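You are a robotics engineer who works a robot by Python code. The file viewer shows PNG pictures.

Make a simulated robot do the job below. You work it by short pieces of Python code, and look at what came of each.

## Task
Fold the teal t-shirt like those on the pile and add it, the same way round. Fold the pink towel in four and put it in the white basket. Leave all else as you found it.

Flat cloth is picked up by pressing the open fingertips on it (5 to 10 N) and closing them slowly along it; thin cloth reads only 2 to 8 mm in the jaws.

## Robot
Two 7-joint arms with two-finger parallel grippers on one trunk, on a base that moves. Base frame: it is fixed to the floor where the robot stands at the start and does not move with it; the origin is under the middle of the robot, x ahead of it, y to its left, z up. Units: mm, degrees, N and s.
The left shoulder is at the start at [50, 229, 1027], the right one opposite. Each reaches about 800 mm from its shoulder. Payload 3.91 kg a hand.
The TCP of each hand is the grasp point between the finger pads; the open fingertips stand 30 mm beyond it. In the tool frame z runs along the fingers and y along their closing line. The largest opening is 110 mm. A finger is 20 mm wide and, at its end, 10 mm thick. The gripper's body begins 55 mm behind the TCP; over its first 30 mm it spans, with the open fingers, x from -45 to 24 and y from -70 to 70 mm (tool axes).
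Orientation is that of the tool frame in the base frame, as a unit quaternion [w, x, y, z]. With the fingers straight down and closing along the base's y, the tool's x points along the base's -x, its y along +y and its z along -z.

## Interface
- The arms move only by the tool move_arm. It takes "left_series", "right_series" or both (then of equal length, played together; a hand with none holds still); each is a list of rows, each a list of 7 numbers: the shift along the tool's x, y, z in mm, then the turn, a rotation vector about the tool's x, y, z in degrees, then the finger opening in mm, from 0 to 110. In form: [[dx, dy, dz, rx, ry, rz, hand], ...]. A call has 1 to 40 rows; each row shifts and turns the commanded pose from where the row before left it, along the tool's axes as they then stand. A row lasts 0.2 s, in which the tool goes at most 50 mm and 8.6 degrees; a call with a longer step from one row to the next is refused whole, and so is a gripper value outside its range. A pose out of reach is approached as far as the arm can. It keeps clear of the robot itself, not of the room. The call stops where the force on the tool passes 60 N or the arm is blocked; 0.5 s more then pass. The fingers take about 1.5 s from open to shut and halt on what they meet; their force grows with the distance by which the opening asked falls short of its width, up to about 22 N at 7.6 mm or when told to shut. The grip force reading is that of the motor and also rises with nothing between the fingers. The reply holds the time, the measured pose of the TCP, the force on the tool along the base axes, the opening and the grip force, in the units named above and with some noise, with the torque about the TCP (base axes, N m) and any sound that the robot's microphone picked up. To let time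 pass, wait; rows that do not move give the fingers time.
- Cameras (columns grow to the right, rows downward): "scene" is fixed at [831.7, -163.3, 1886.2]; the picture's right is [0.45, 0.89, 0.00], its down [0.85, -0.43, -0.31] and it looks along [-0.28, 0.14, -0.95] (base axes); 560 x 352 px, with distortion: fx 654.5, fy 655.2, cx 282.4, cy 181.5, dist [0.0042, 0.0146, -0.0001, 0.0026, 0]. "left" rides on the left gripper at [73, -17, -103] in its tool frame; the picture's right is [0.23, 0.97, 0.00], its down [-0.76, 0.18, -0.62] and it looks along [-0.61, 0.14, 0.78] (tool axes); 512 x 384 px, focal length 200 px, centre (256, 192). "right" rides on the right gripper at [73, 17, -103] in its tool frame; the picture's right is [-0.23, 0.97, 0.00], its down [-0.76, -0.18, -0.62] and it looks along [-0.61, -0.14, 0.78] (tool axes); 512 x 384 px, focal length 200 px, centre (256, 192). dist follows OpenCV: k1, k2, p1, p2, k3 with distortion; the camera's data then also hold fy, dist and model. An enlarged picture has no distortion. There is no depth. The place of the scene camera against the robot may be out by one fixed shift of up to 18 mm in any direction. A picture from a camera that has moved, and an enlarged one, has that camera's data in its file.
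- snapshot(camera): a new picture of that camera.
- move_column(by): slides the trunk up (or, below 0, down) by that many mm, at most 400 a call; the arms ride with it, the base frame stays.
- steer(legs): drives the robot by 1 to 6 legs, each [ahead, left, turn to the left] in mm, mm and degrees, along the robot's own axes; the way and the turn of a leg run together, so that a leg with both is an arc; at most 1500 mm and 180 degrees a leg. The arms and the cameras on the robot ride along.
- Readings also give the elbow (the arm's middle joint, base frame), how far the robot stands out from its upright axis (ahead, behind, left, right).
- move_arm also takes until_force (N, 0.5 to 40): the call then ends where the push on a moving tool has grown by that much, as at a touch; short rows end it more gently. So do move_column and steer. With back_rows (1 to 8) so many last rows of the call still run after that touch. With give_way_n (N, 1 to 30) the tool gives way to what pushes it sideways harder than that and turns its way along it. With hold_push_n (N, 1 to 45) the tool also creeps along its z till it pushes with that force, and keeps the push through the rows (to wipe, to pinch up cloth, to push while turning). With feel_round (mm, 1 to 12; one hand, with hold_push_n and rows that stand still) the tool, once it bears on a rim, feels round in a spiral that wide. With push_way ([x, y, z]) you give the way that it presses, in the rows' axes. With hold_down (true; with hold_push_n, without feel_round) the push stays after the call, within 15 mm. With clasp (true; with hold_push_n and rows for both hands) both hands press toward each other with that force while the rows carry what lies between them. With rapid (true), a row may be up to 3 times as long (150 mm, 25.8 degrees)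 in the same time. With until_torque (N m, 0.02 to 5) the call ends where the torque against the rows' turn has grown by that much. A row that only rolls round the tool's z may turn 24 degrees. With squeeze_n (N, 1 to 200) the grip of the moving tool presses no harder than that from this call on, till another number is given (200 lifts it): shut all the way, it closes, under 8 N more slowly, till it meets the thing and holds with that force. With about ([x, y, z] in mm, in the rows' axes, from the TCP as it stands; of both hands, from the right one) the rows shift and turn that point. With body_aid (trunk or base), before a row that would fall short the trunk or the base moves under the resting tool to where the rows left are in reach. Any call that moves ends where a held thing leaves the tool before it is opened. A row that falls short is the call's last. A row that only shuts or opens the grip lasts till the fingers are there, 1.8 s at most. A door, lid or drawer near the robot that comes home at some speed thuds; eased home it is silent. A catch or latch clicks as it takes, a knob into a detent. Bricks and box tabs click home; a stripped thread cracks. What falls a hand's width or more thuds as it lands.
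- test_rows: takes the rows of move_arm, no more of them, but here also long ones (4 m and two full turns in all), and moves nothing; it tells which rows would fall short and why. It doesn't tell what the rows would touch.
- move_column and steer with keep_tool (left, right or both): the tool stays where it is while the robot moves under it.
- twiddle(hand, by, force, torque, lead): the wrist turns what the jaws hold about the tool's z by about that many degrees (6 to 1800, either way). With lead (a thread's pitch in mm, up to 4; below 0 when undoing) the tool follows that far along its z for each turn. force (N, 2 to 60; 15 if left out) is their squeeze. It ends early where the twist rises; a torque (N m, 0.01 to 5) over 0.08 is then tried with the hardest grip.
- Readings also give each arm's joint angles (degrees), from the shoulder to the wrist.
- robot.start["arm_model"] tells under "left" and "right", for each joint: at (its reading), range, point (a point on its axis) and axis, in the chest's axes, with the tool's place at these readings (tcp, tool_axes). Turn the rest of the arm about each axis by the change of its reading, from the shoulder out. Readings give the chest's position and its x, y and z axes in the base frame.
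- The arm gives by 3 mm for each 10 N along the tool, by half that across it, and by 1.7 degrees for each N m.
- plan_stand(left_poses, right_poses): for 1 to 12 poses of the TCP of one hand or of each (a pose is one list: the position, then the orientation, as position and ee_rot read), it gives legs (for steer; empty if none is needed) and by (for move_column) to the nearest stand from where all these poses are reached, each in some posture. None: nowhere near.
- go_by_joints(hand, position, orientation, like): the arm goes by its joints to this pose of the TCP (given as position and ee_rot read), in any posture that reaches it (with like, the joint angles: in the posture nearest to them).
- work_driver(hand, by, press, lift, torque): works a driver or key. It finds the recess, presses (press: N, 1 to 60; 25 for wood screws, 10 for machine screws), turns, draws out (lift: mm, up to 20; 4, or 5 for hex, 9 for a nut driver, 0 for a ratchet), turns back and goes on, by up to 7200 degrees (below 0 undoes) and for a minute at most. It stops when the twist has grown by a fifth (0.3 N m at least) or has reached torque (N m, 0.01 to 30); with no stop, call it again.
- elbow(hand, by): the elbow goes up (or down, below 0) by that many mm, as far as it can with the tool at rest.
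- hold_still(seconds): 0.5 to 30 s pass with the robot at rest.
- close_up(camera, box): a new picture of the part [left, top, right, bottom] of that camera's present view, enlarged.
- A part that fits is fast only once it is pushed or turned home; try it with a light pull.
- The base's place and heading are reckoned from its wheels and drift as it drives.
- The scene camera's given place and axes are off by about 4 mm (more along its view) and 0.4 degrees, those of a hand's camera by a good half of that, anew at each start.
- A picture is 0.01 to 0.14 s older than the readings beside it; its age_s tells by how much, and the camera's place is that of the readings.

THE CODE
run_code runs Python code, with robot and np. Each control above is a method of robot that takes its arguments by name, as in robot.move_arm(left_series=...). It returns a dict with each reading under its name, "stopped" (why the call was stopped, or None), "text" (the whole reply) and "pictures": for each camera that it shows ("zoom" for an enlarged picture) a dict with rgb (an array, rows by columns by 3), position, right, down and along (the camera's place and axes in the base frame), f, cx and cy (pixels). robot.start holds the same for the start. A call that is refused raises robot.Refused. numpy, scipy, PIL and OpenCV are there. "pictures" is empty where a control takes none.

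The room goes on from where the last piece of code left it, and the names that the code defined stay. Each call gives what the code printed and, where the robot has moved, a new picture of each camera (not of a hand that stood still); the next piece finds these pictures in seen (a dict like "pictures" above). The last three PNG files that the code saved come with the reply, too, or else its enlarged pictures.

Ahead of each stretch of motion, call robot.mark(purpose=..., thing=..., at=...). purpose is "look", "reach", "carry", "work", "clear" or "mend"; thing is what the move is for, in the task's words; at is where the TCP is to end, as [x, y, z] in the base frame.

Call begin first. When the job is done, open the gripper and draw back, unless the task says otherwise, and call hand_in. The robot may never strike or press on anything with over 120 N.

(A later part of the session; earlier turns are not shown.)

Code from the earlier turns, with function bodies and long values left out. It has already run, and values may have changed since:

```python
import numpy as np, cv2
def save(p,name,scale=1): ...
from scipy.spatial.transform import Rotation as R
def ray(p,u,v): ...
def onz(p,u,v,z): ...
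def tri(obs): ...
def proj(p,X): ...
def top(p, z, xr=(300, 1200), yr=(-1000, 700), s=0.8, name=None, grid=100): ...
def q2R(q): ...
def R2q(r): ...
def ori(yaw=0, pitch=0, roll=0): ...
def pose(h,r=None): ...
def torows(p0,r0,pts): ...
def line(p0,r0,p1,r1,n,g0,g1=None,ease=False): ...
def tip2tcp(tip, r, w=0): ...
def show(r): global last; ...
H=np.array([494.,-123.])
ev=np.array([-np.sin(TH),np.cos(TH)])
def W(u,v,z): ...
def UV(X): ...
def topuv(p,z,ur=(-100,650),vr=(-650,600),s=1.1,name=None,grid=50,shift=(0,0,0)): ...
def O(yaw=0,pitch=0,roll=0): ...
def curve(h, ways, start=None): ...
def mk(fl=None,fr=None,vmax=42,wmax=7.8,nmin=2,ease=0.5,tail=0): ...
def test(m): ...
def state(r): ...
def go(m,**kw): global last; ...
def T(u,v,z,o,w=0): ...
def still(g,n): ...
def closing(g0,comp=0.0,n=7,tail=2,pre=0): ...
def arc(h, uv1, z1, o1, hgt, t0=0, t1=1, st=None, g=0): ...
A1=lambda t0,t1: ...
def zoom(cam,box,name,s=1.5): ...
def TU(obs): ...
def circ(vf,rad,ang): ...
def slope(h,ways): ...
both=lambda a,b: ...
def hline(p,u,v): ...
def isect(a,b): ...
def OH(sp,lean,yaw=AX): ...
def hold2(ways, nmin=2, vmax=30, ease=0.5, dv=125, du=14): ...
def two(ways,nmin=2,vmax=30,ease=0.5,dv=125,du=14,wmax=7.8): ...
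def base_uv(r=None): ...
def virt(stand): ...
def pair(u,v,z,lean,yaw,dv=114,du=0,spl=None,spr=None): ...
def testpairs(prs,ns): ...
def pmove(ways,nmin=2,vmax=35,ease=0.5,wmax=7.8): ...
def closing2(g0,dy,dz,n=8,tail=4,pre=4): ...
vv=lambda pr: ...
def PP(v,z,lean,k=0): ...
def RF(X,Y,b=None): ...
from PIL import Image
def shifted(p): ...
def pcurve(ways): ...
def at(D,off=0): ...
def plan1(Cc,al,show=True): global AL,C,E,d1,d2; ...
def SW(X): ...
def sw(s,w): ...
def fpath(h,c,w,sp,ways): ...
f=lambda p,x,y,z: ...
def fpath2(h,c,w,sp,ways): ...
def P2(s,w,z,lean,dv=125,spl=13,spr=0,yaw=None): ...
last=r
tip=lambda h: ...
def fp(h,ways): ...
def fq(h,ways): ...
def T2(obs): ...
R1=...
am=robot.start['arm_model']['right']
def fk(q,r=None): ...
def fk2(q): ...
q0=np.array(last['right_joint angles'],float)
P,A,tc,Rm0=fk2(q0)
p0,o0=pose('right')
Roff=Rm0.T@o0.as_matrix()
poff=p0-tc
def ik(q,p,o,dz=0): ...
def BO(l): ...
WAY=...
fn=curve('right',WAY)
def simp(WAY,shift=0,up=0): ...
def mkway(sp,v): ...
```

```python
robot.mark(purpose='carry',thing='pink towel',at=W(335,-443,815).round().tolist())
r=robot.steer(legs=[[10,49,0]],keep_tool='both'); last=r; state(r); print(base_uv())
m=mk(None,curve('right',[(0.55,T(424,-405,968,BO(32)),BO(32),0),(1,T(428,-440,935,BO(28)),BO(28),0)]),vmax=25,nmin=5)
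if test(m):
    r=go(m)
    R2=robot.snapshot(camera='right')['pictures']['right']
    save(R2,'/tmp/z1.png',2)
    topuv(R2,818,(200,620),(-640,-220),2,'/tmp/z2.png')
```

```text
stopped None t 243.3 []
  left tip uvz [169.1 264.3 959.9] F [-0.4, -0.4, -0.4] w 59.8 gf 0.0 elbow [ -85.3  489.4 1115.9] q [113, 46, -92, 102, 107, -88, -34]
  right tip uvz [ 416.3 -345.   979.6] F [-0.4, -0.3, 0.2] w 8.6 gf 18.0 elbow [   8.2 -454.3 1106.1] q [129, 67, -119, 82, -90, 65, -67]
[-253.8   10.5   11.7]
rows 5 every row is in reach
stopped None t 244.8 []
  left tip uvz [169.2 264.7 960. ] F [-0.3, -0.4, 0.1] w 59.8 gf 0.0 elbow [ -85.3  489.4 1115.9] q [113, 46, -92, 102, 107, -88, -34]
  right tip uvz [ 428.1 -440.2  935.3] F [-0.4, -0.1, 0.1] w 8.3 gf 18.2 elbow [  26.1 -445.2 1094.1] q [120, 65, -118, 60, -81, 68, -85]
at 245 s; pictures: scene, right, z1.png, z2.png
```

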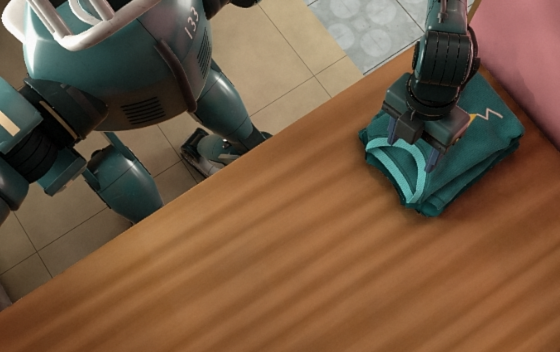

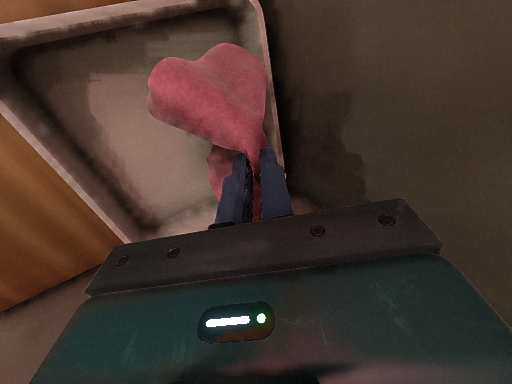

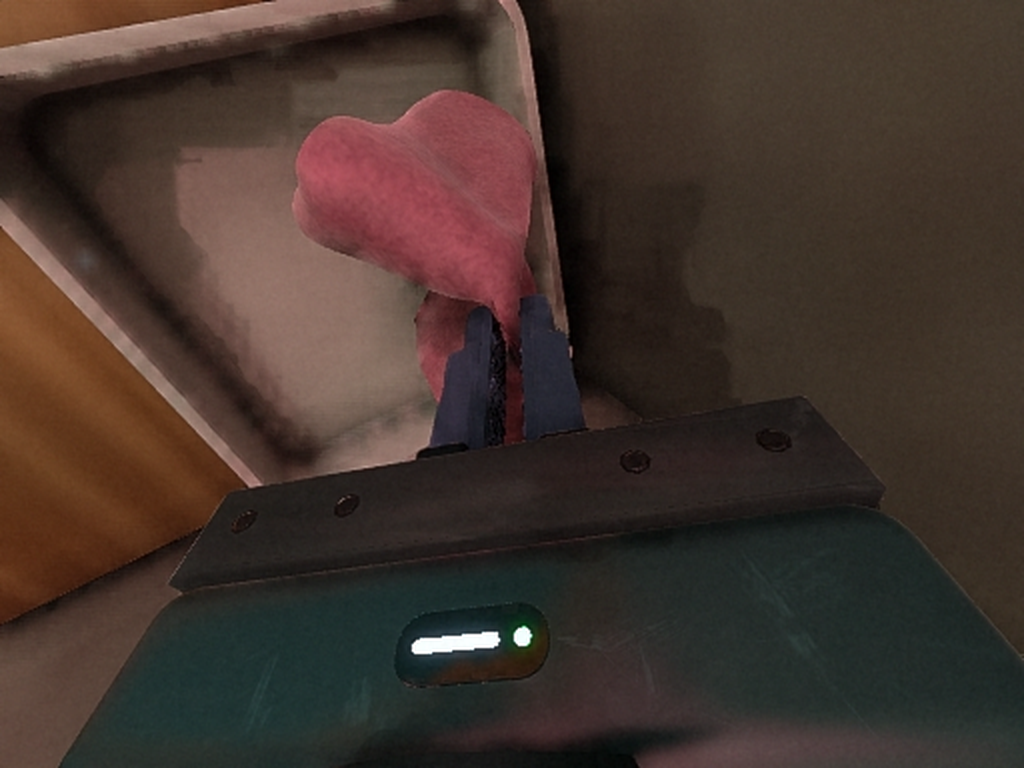

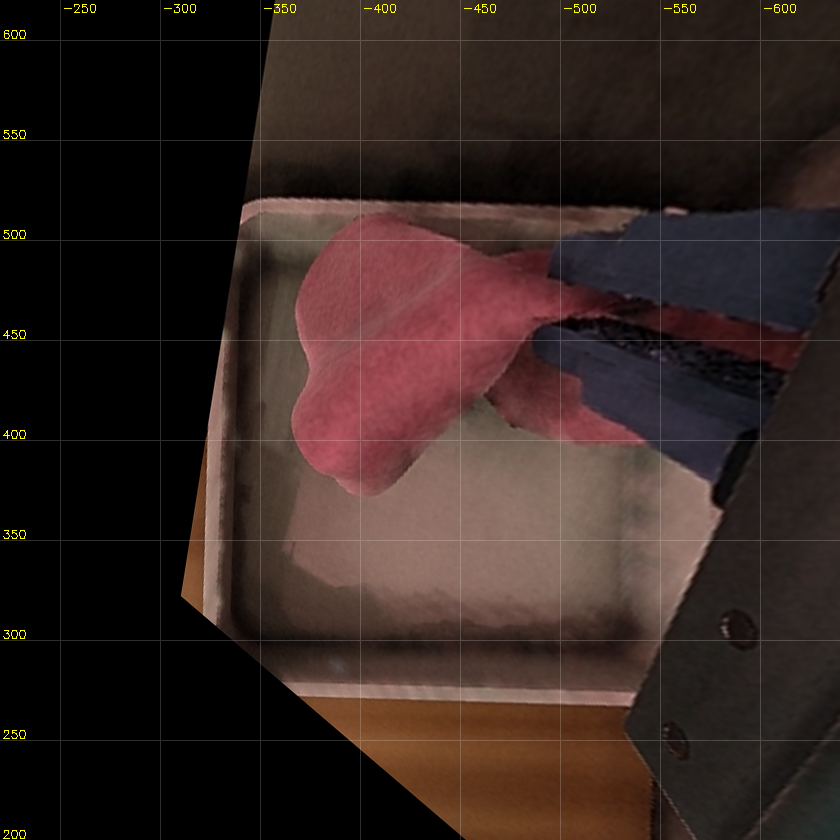

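```python
def BO(l): return OH(0,l,-1)
m=mk(None,curve('right',[(0.3,T(400,-445,897,BO(28)),BO(28),0),(0.65,T(366,-447,848,BO(22)),BO(22),0),(1,T(342,-447,802,BO(15)),BO(15),0)]),vmax=20,nmin=10)
if test(m):
    r=go(m)
    R3=robot.snapshot(camera='right')['pictures']['right']
    zr=zoom('right',[116,0,456,255],'/tmp/z1.png',2)
    topuv(R3,780,(230,560),(-600,-290),2.5,'/tmp/z2.png')
```

```text
rows 11 every row is in reach
stopped None t 249.4 []
  left tip uvz [169.2 264.7 959.9] F [-0.2, -0.2, 0.1] w 59.8 gf 0.1 elbow [ -85.3  489.4 1115.9] q [113, 46, -92, 102, 107, -88, -34]
  right tip uvz [ 341.3 -446.1  802.2] F [-0.7, 0.1, 2.4] w 8.3 gf 17.5 elbow [ -12.2 -476.9 1057. ] q [115, 75, -125, 76, -85, 66, -78]
at 249 s; pictures: scene, right, z1.png, z2.png
```

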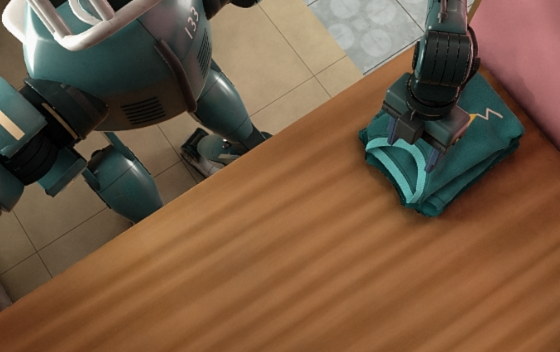

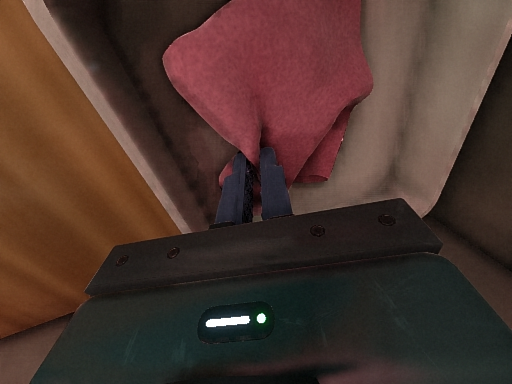

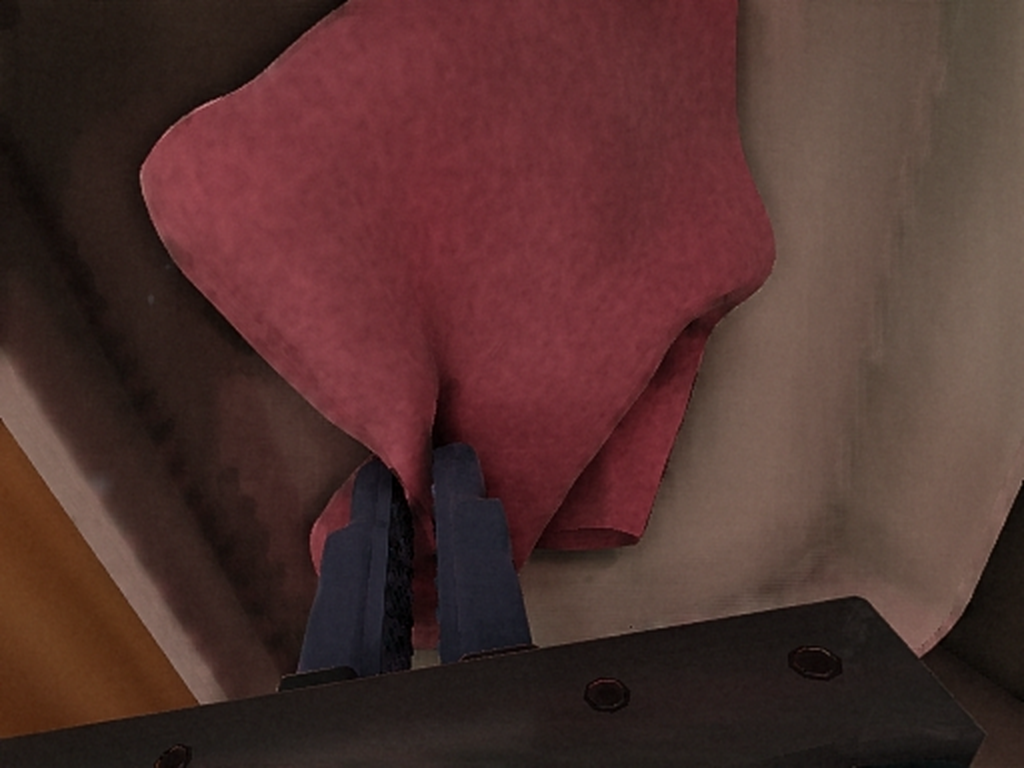

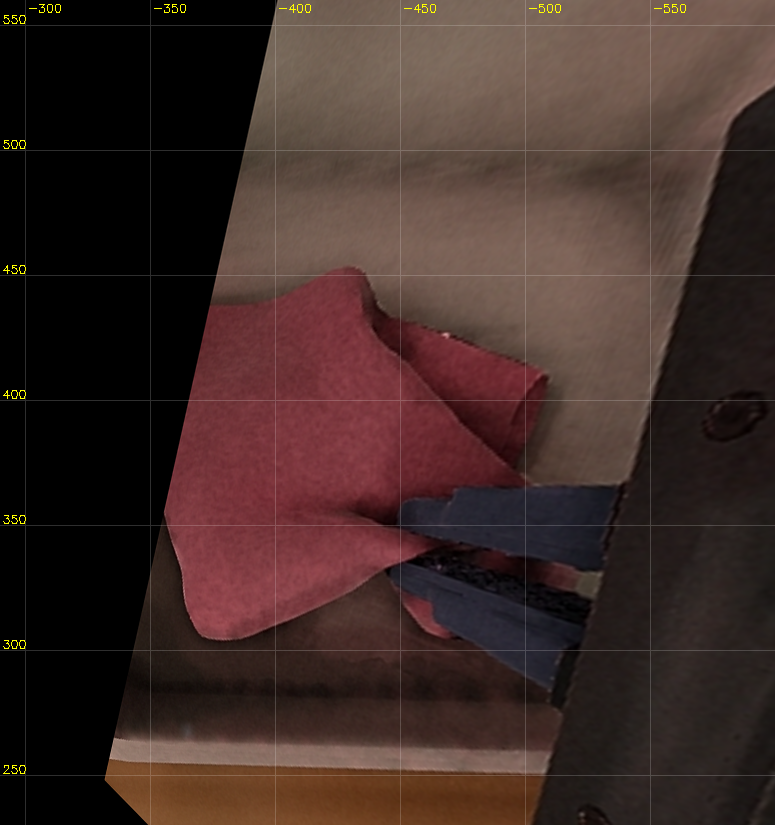

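```python
oR_=OH(8,50,-1); oV=OH(32,18,-12)
fr=curve('right',[(0.35,T(372,-448,860,BO(26)),BO(26),0),(0.7,T(408,-455,915,OH(4,40,-1)),OH(4,40,-1),0),(1,T(432,-462,945,oR_),oR_,0)])
fl=curve('left',[(0.5,T(235,150,1015,OH(20,14,0)),OH(20,14,0),80),(1,T(290,10,1040,oV),oV,100)])
m=mk(fl,fr,vmax=40,nmin=9)
if test(m):
    robot.mark(purpose='mend',thing='pink towel',at=T(432,-462,945,oR_).round().tolist())
    r=go(m)
    Lp=robot.snapshot(camera='left')['pictures']['left']
    x,y,_=proj(Lp,W(430,-450,880)); print(x,y)
    zl=zoom('left',[int(x)-64,int(y)-48,int(x)+64,int(y)+48],'/tmp/z1.png',2)
    zr=zoom('right',[96,0,396,225],'/tmp/z2.png',2)
```

```text
rows 9 every row is in reach
stopped None t 252.3 []
  left tip uvz [ 290.4    9.7 1045.4] F [0.0, 0.6, -0.5] w 100.1 gf 0.2 elbow [  36.4  310.4 1120. ] q [107, 5, -79, 56, 117, -79, -64]
  right tip uvz [ 433.6 -463.4  944.3] F [-0.4, -0.6, 0.4] w 7.9 gf 16.2 elbow [ -27.3 -484.4 1061.1] q [121, 78, -117, 82, -110, 50, -63]
291.3540766332945 168.34671326845793
at 253 s; pictures: scene, right, left, z1.png, z2.png
```

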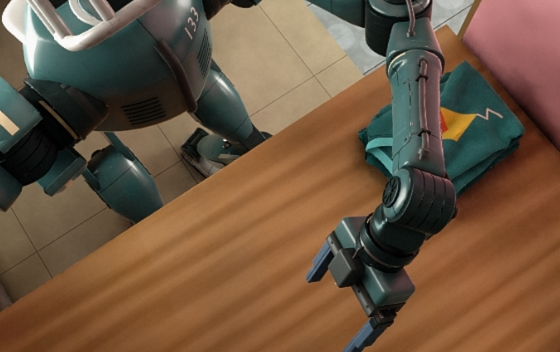

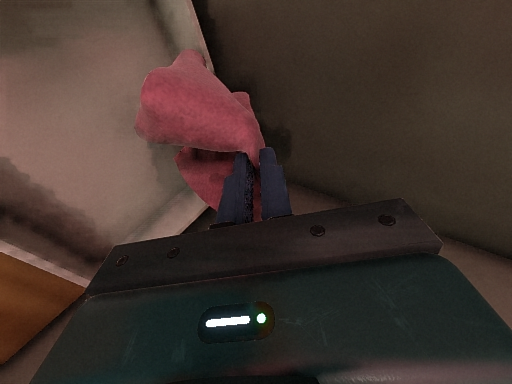

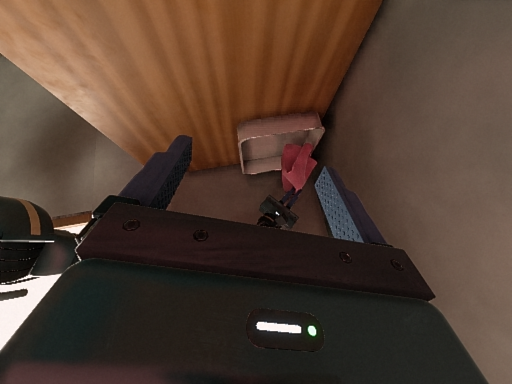

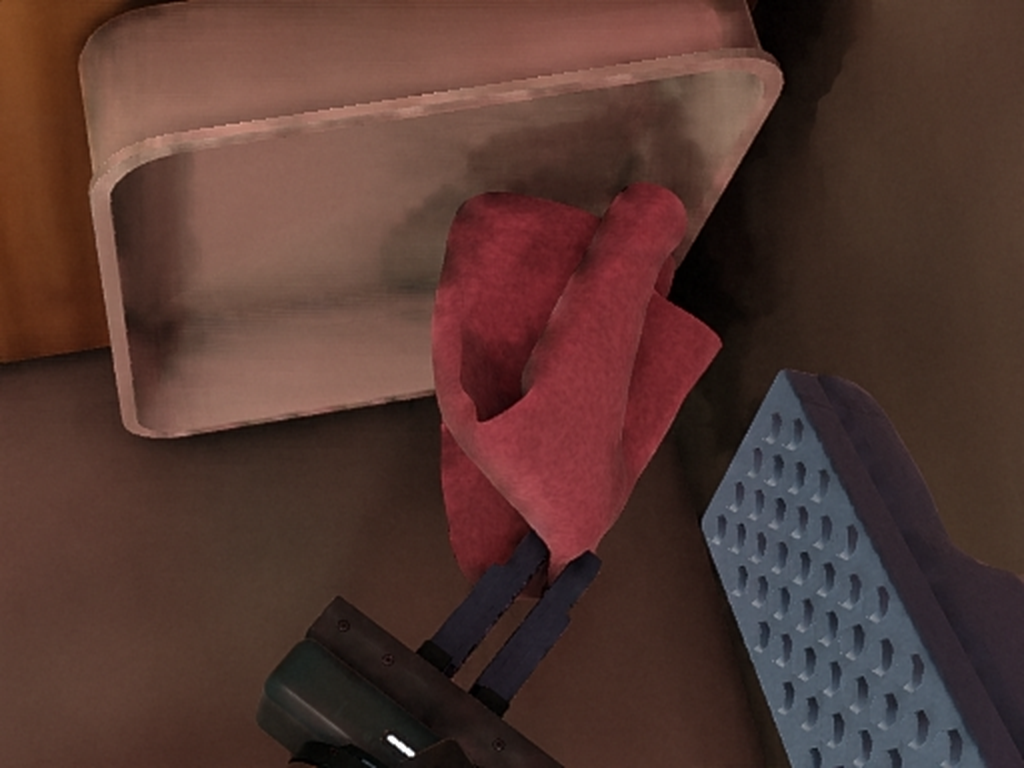

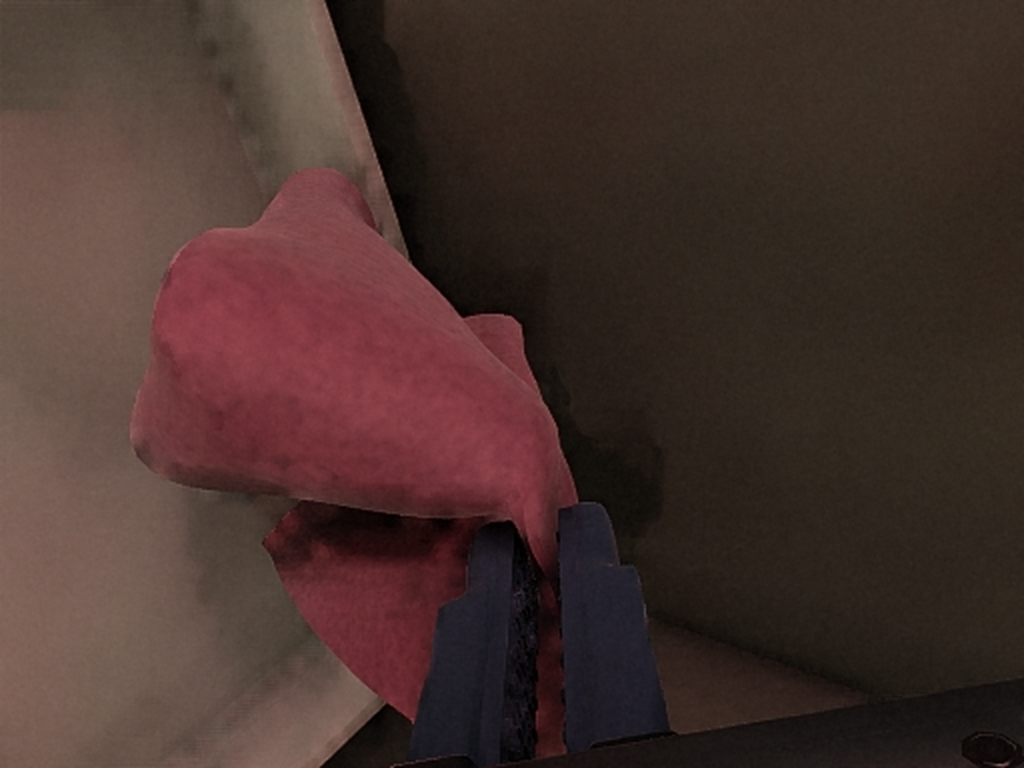

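```python
zq=robot.close_up(camera='left',box=[260,128,340,208])['pictures']['zoom']
im=np.asarray(zq['rgb']).astype(float); im=(255*(im/255)**0.65).astype(np.uint8)
Image.fromarray(im[::-1,::-1]).resize((im.shape[1]*2,im.shape[0]*2),Image.LANCZOS).save('/tmp/z1.png')
def onv(p,x,y,v):
    o,d=ray(p,x,y); a=(o[:2]-H)@ev; return UV(o+d*(v-a)/(d[:2]@ev))
for nm,(x,y,v) in dict(tip=(565,550,-463),lowL=(478,197,-410),lowL2=(478,197,-460),upL=(650,187,-410),upL2=(650,187,-450),mid=(720,345,-480),Aleft=(482,420,-395),Aright=(470,582,-530),Aright2=(442,425,-520)).items(): print(nm,onv(zl,x/2,y/2,v))
print('upL',TU([(zl,650/2,190/2),(zr,320/2,175/2)]),'mid',TU([(zl,718/2,345/2),(zr,517/2,320/2)]),'A left',TU([(zl,485/2,422/2),(zr,195/2,255/2)]),'lowL',TU([(zl,472/2,203/2),(zr,138/2,440/2)]))
print(UV(np.array(zl['position'])),UV(np.array(zr['position'])))
```

```text
tip [ 436.5 -463.   947.2]
lowL [ 424.4 -410.   815. ]
lowL2 [ 437.3 -460.   788.5]
upL [ 491.  -410.   823.5]
upL2 [ 506.1 -450.   803. ]
mid [ 527.3 -480.   866.3]
Aleft [ 401.5 -395.   911.7]
Aright [ 409.1 -530.   935.8]
Aright2 [ 411.3 -520.   864.8]
upL (array([ 490.3, -405.5,  827.9]), [1.5, 1.5]) mid (array([ 514.1, -454.1,  874. ]), [3.2, 3.2]) A left (array([ 404.4, -393.4,  914.2]), [2.5, 2.5]) lowL (array([ 421.8, -449. ,  795.5]), [9.5, 9.5])
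[ 280.7  147.2 1110.4] [ 353.2 -371.7 1035.6]
at 254 s; pictures: z1.png
```

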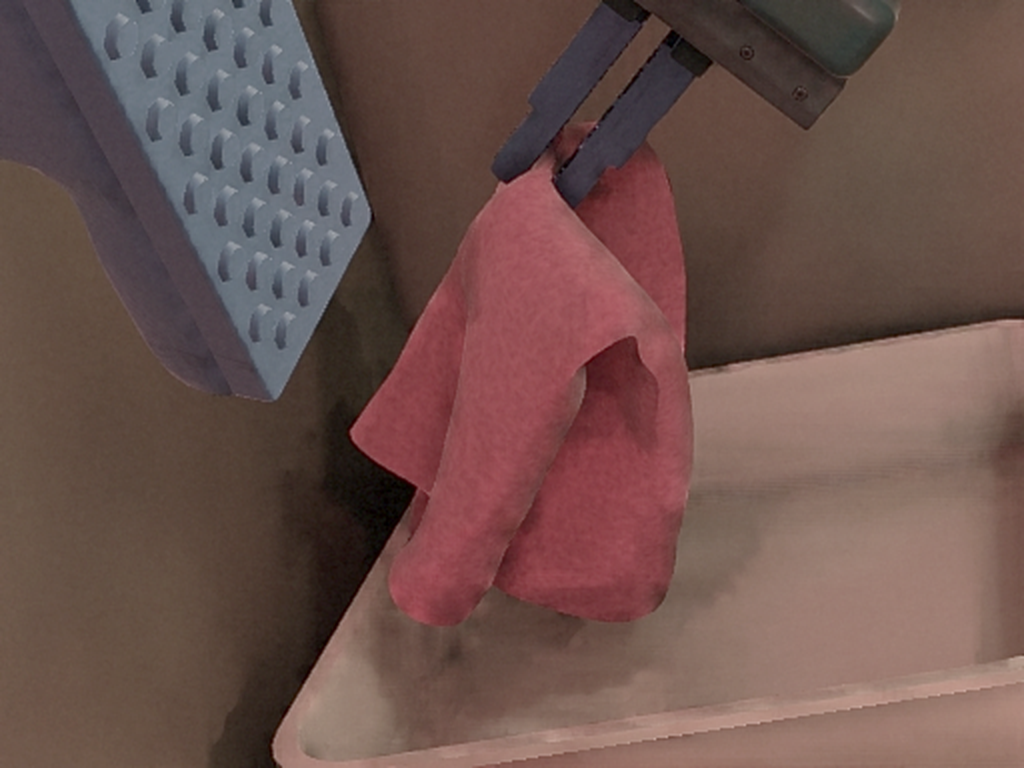

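```python
def BS(l,s=0): return OH(s,l,-1)
W1=[(0.35,T(478,-460,942,BS(47,6)),BS(47,6),0),(0.55,T(486,-458,916,BS(45,5)),BS(45,5),0),(0.78,T(455,-456,895,BS(45,4)),BS(45,4),0),(1,T(415,-454,870,BS(42,3)),BS(42,3),0)]
m=mk(None,curve('right',W1),vmax=18,nmin=11)
def sidev(name,box=[246,112,342,208]):
    z=robot.close_up(camera='left',box=box)['pictures']['zoom']
    im=np.asarray(z['rgb']).astype(float); im=(255*(im/255)**0.65).astype(np.uint8)
    Image.fromarray(im[::-1,::-1]).resize((im.shape[1]*2,im.shape[0]*2),Image.LANCZOS).save(name); return z
def bright(z,name,s=2,g=0.65):
    im=np.asarray(z['rgb']).astype(float); im=(255*(im/255)**g).astype(np.uint8)
    Image.fromarray(im).resize((int(im.shape[1]*s),int(im.shape[0]*s)),Image.LANCZOS).save(name)
if test(m):
    robot.mark(purpose='carry',thing='pink towel',at=W(320,-449,820).round().tolist())
    r=go(m)
    zl=sidev('/tmp/z1.png',[250,112,338,196])
    zr=robot.close_up(camera='right',box=[96,0,396,225])['pictures']['zoom']; bright(zr,'/tmp/z2.png')
```

```text
rows 13 every row is in reach
stopped None t 256.6 []
  left tip uvz [ 290.3    9.8 1045.4] F [0.3, 0.2, -0.3] w 100.1 gf 0.1 elbow [  36.4  310.4 1120. ] q [107, 5, -79, 56, 117, -79, -64]
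  right tip uvz [ 414.5 -453.7  870.6] F [-0.1, -0.4, 0.5] w 7.9 gf 15.6 elbow [ -28.9 -486.4 1046.9] q [113, 79, -116, 82, -102, 48, -68]
at 257 s; pictures: scene, right, z1.png, z2.png
```

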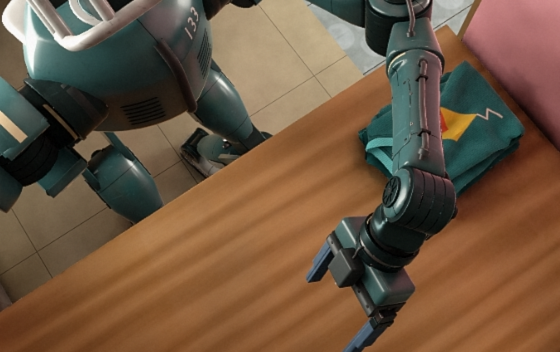

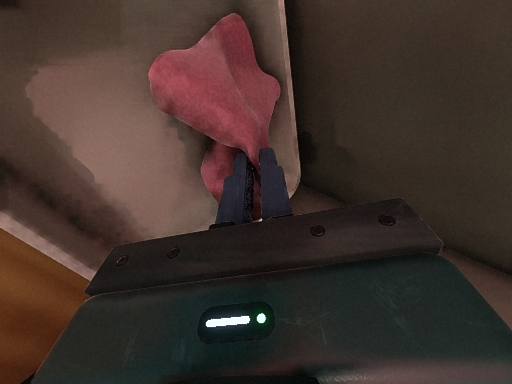

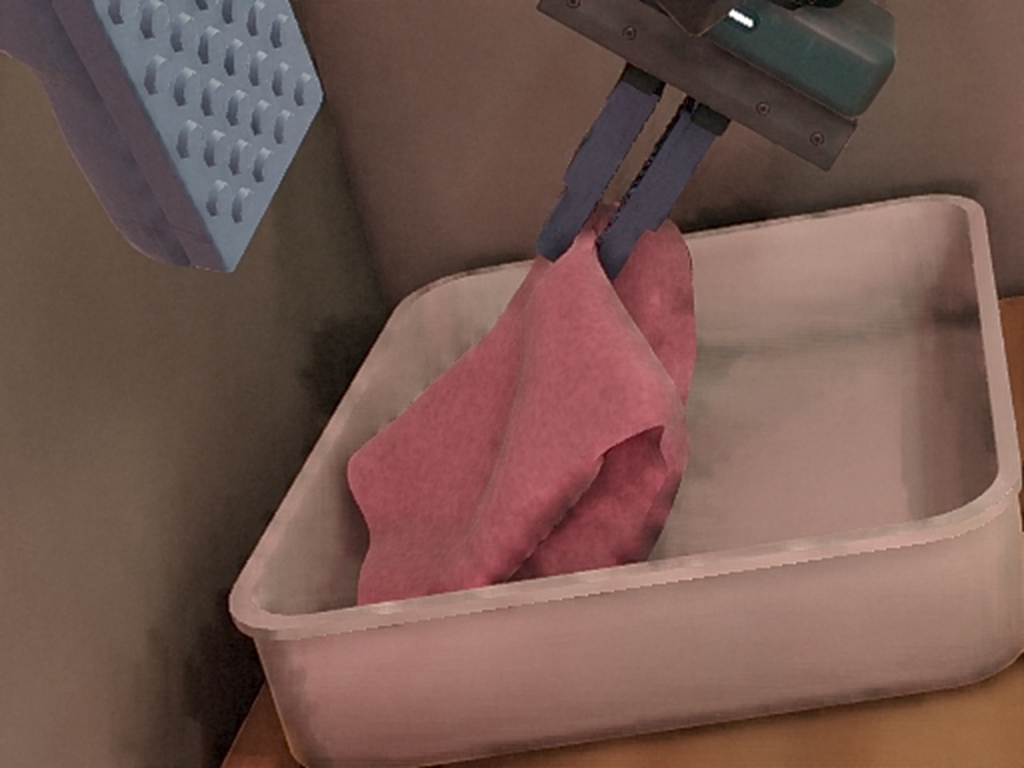

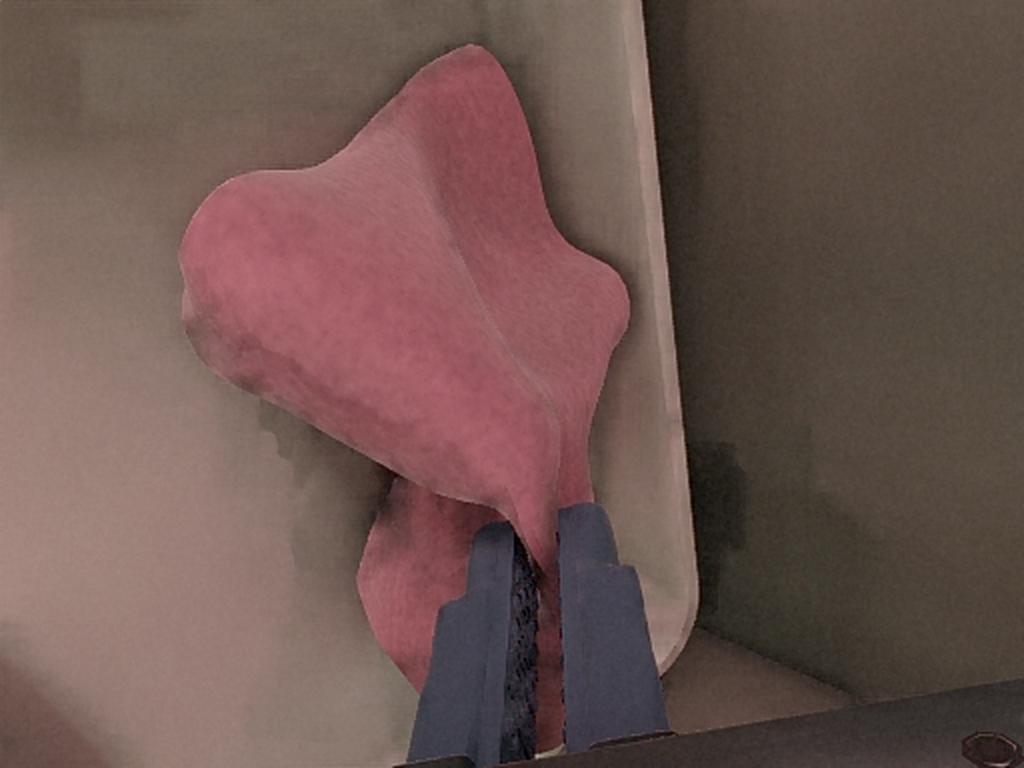

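```python
W1=[(0.5,T(368,-451,842,BS(33,2)),BS(33,2),0),(1,T(333,-449,812,BS(20,0)),BS(20,0),0)]
m=mk(None,curve('right',W1),vmax=18,nmin=7)
if test(m):
    r=go(m)
    zl=sidev('/tmp/z1.png',[240,112,328,190])
    zr=robot.close_up(camera='right',box=[116,0,456,255])['pictures']['zoom']; bright(zr,'/tmp/z2.png')
    R3=robot.snapshot(camera='right')['pictures']['right']
    topuv(R3,780,(230,560),(-600,-290),2.5,'/tmp/z3.png')
```

```text
rows 7 every row is in reach
stopped None t 258.4 []
  left tip uvz [ 290.3    9.8 1045.4] F [0.0, 0.3, -0.4] w 100.1 gf 0.1 elbow [  36.6  311.3 1119.8] q [107, 5, -79, 56, 117, -79, -64]
  right tip uvz [ 333.1 -449.1  811.7] F [-0.2, 0.0, 0.1] w 7.6 gf 15.7 elbow [ -38.8 -490.6 1043.9] q [114, 82, -120, 83, -90, 65, -76]
at 258 s; pictures: scene, right, z1.png, z2.png, z3.png
```

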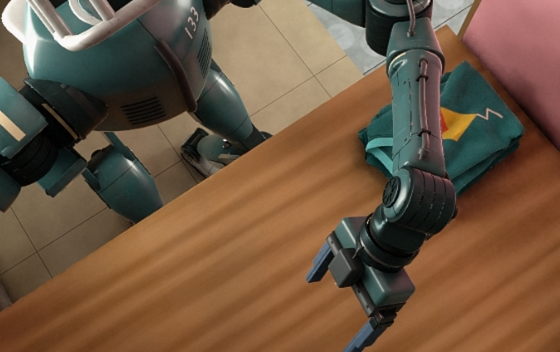

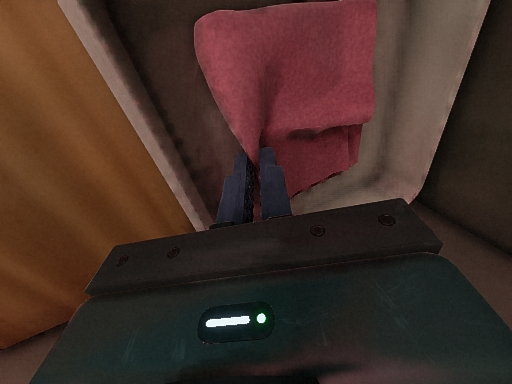

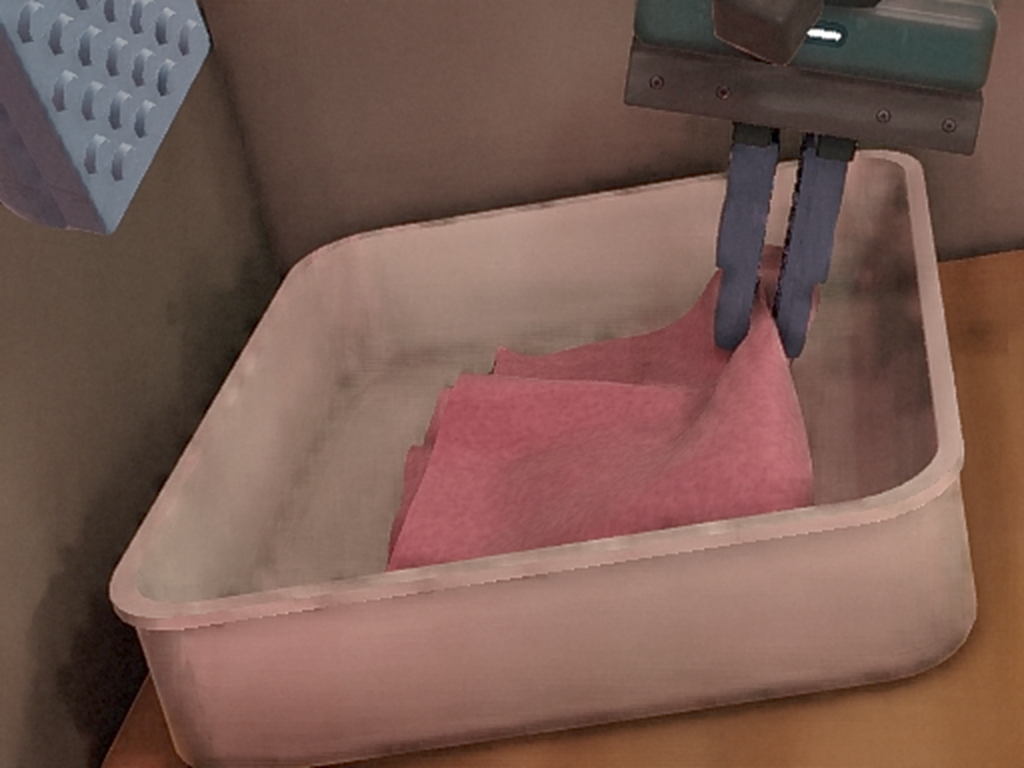

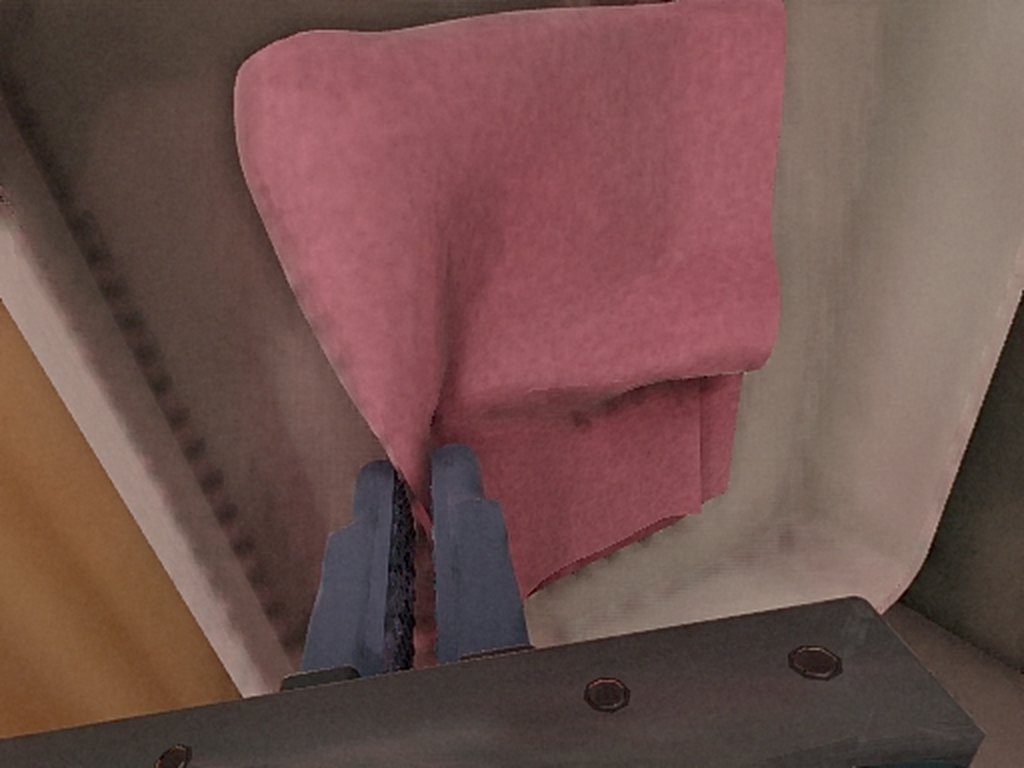

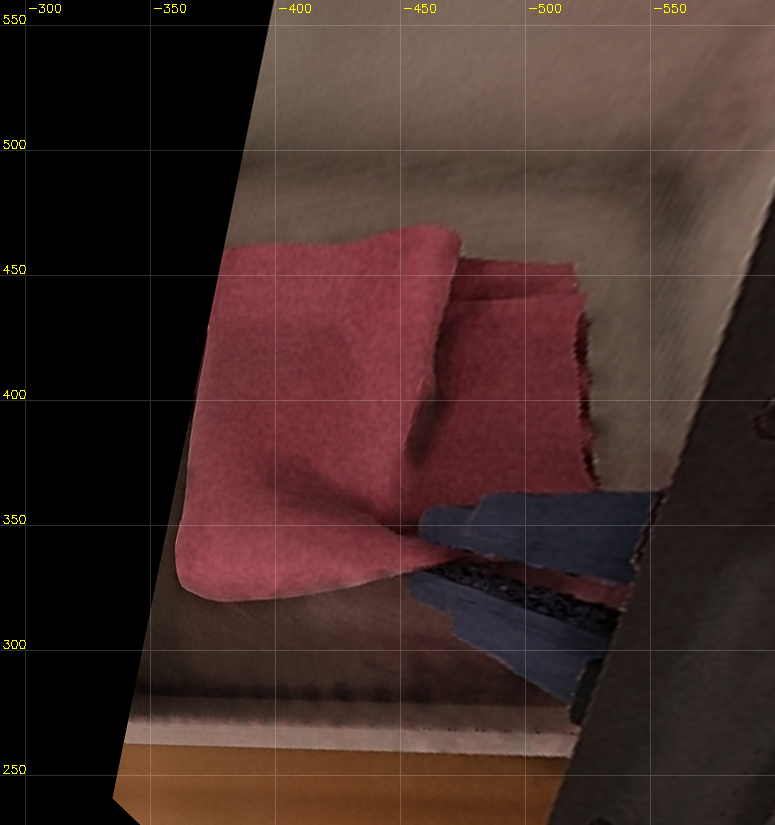

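```python
W1=[(1,T(321,-449,788,BS(13,0)),BS(13,0),0)]
m=mk(None,curve('right',W1),vmax=8,nmin=4)
if test(m):
    r=go(m)
    zl=sidev('/tmp/z1.png',[240,112,328,190])
    zr=robot.close_up(camera='right',box=[116,0,456,255])['pictures']['zoom']; bright(zr,'/tmp/z2.png')
```

```text
rows 4 every row is in reach
stopped None t 259.5 []
  left tip uvz [ 290.4    9.9 1045.5] F [0.0, 0.3, -0.3] w 100.1 gf 0.1 elbow [  36.6  311.3 1119.8] q [107, 5, -79, 56, 117, -79, -64]
  right tip uvz [ 321.4 -449.2  788.8] F [-0.3, 0.0, 1.7] w 7.6 gf 15.6 elbow [ -23.5 -484.3 1047.1] q [111, 78, -121, 79, -87, 68, -77]
at 260 s; pictures: scene, right, z1.png, z2.png
```

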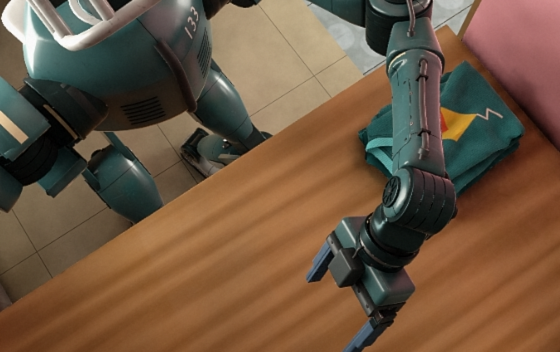

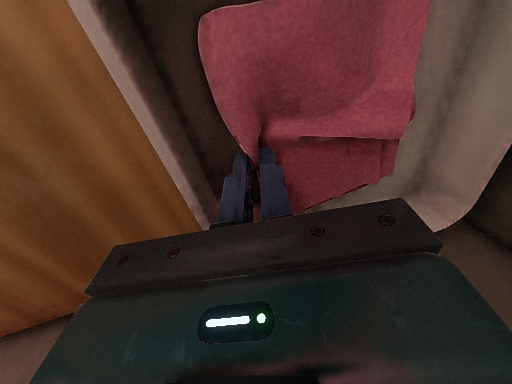

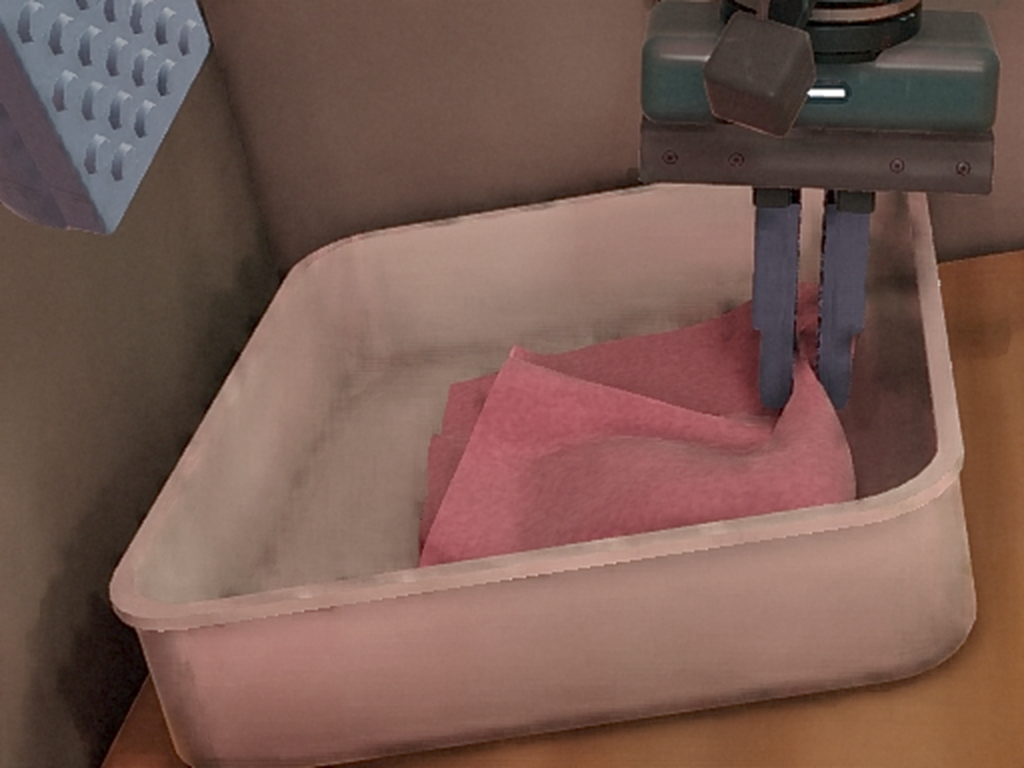

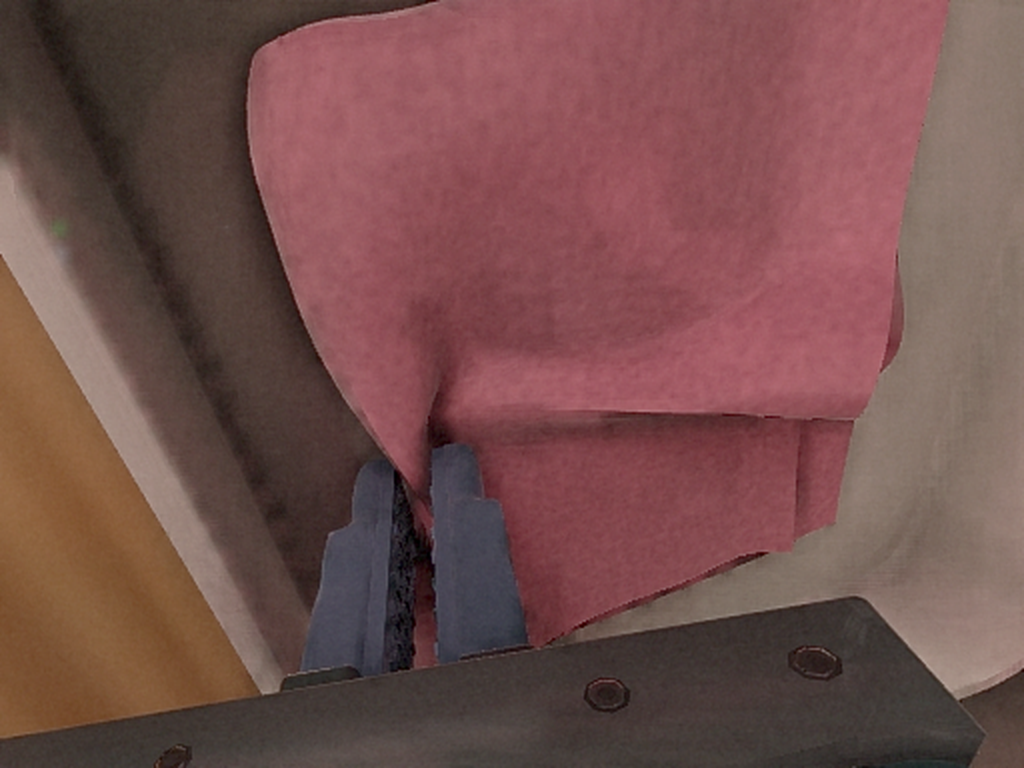

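```python
W1=[(0.35,T(326,-449,794,BS(13,0)),BS(13,0),24),(0.6,T(330,-448,815,BS(13,0)),BS(13,0),30),(1,T(352,-432,895,BS(13,0)),BS(13,0),50)]
m=mk(None,curve('right',W1),vmax=25,nmin=8)
if test(m):
    robot.mark(purpose='clear',thing='pink towel',at=W(346,-432,924).round().tolist())
    r=go(m)
    zl=sidev('/tmp/z1.png',[240,112,328,190])
    zr=robot.close_up(camera='right',box=[116,0,426,230])['pictures']['zoom']; bright(zr,'/tmp/z2.png')
    R3=robot.snapshot(camera='right')['pictures']['right']
    topuv(R3,785,(230,560),(-600,-290),2.5,'/tmp/z3.png')
```

```text
rows 10 every row is in reach
stopped None t 261.9 []
  left tip uvz [ 290.2    9.8 1045.5] F [0.0, 0.2, -0.4] w 100.1 gf 0.0 elbow [  36.6  311.3 1119.8] q [107, 5, -79, 56, 117, -79, -64]
  right tip uvz [ 351.6 -432.3  895. ] F [-0.4, 0.2, 0.3] w 50.0 gf 0.0 elbow [   4.6 -463.9 1080.1] q [120, 70, -117, 71, -84, 82, -79]
at 262 s; pictures: scene, right, z1.png, z2.png, z3.png
```

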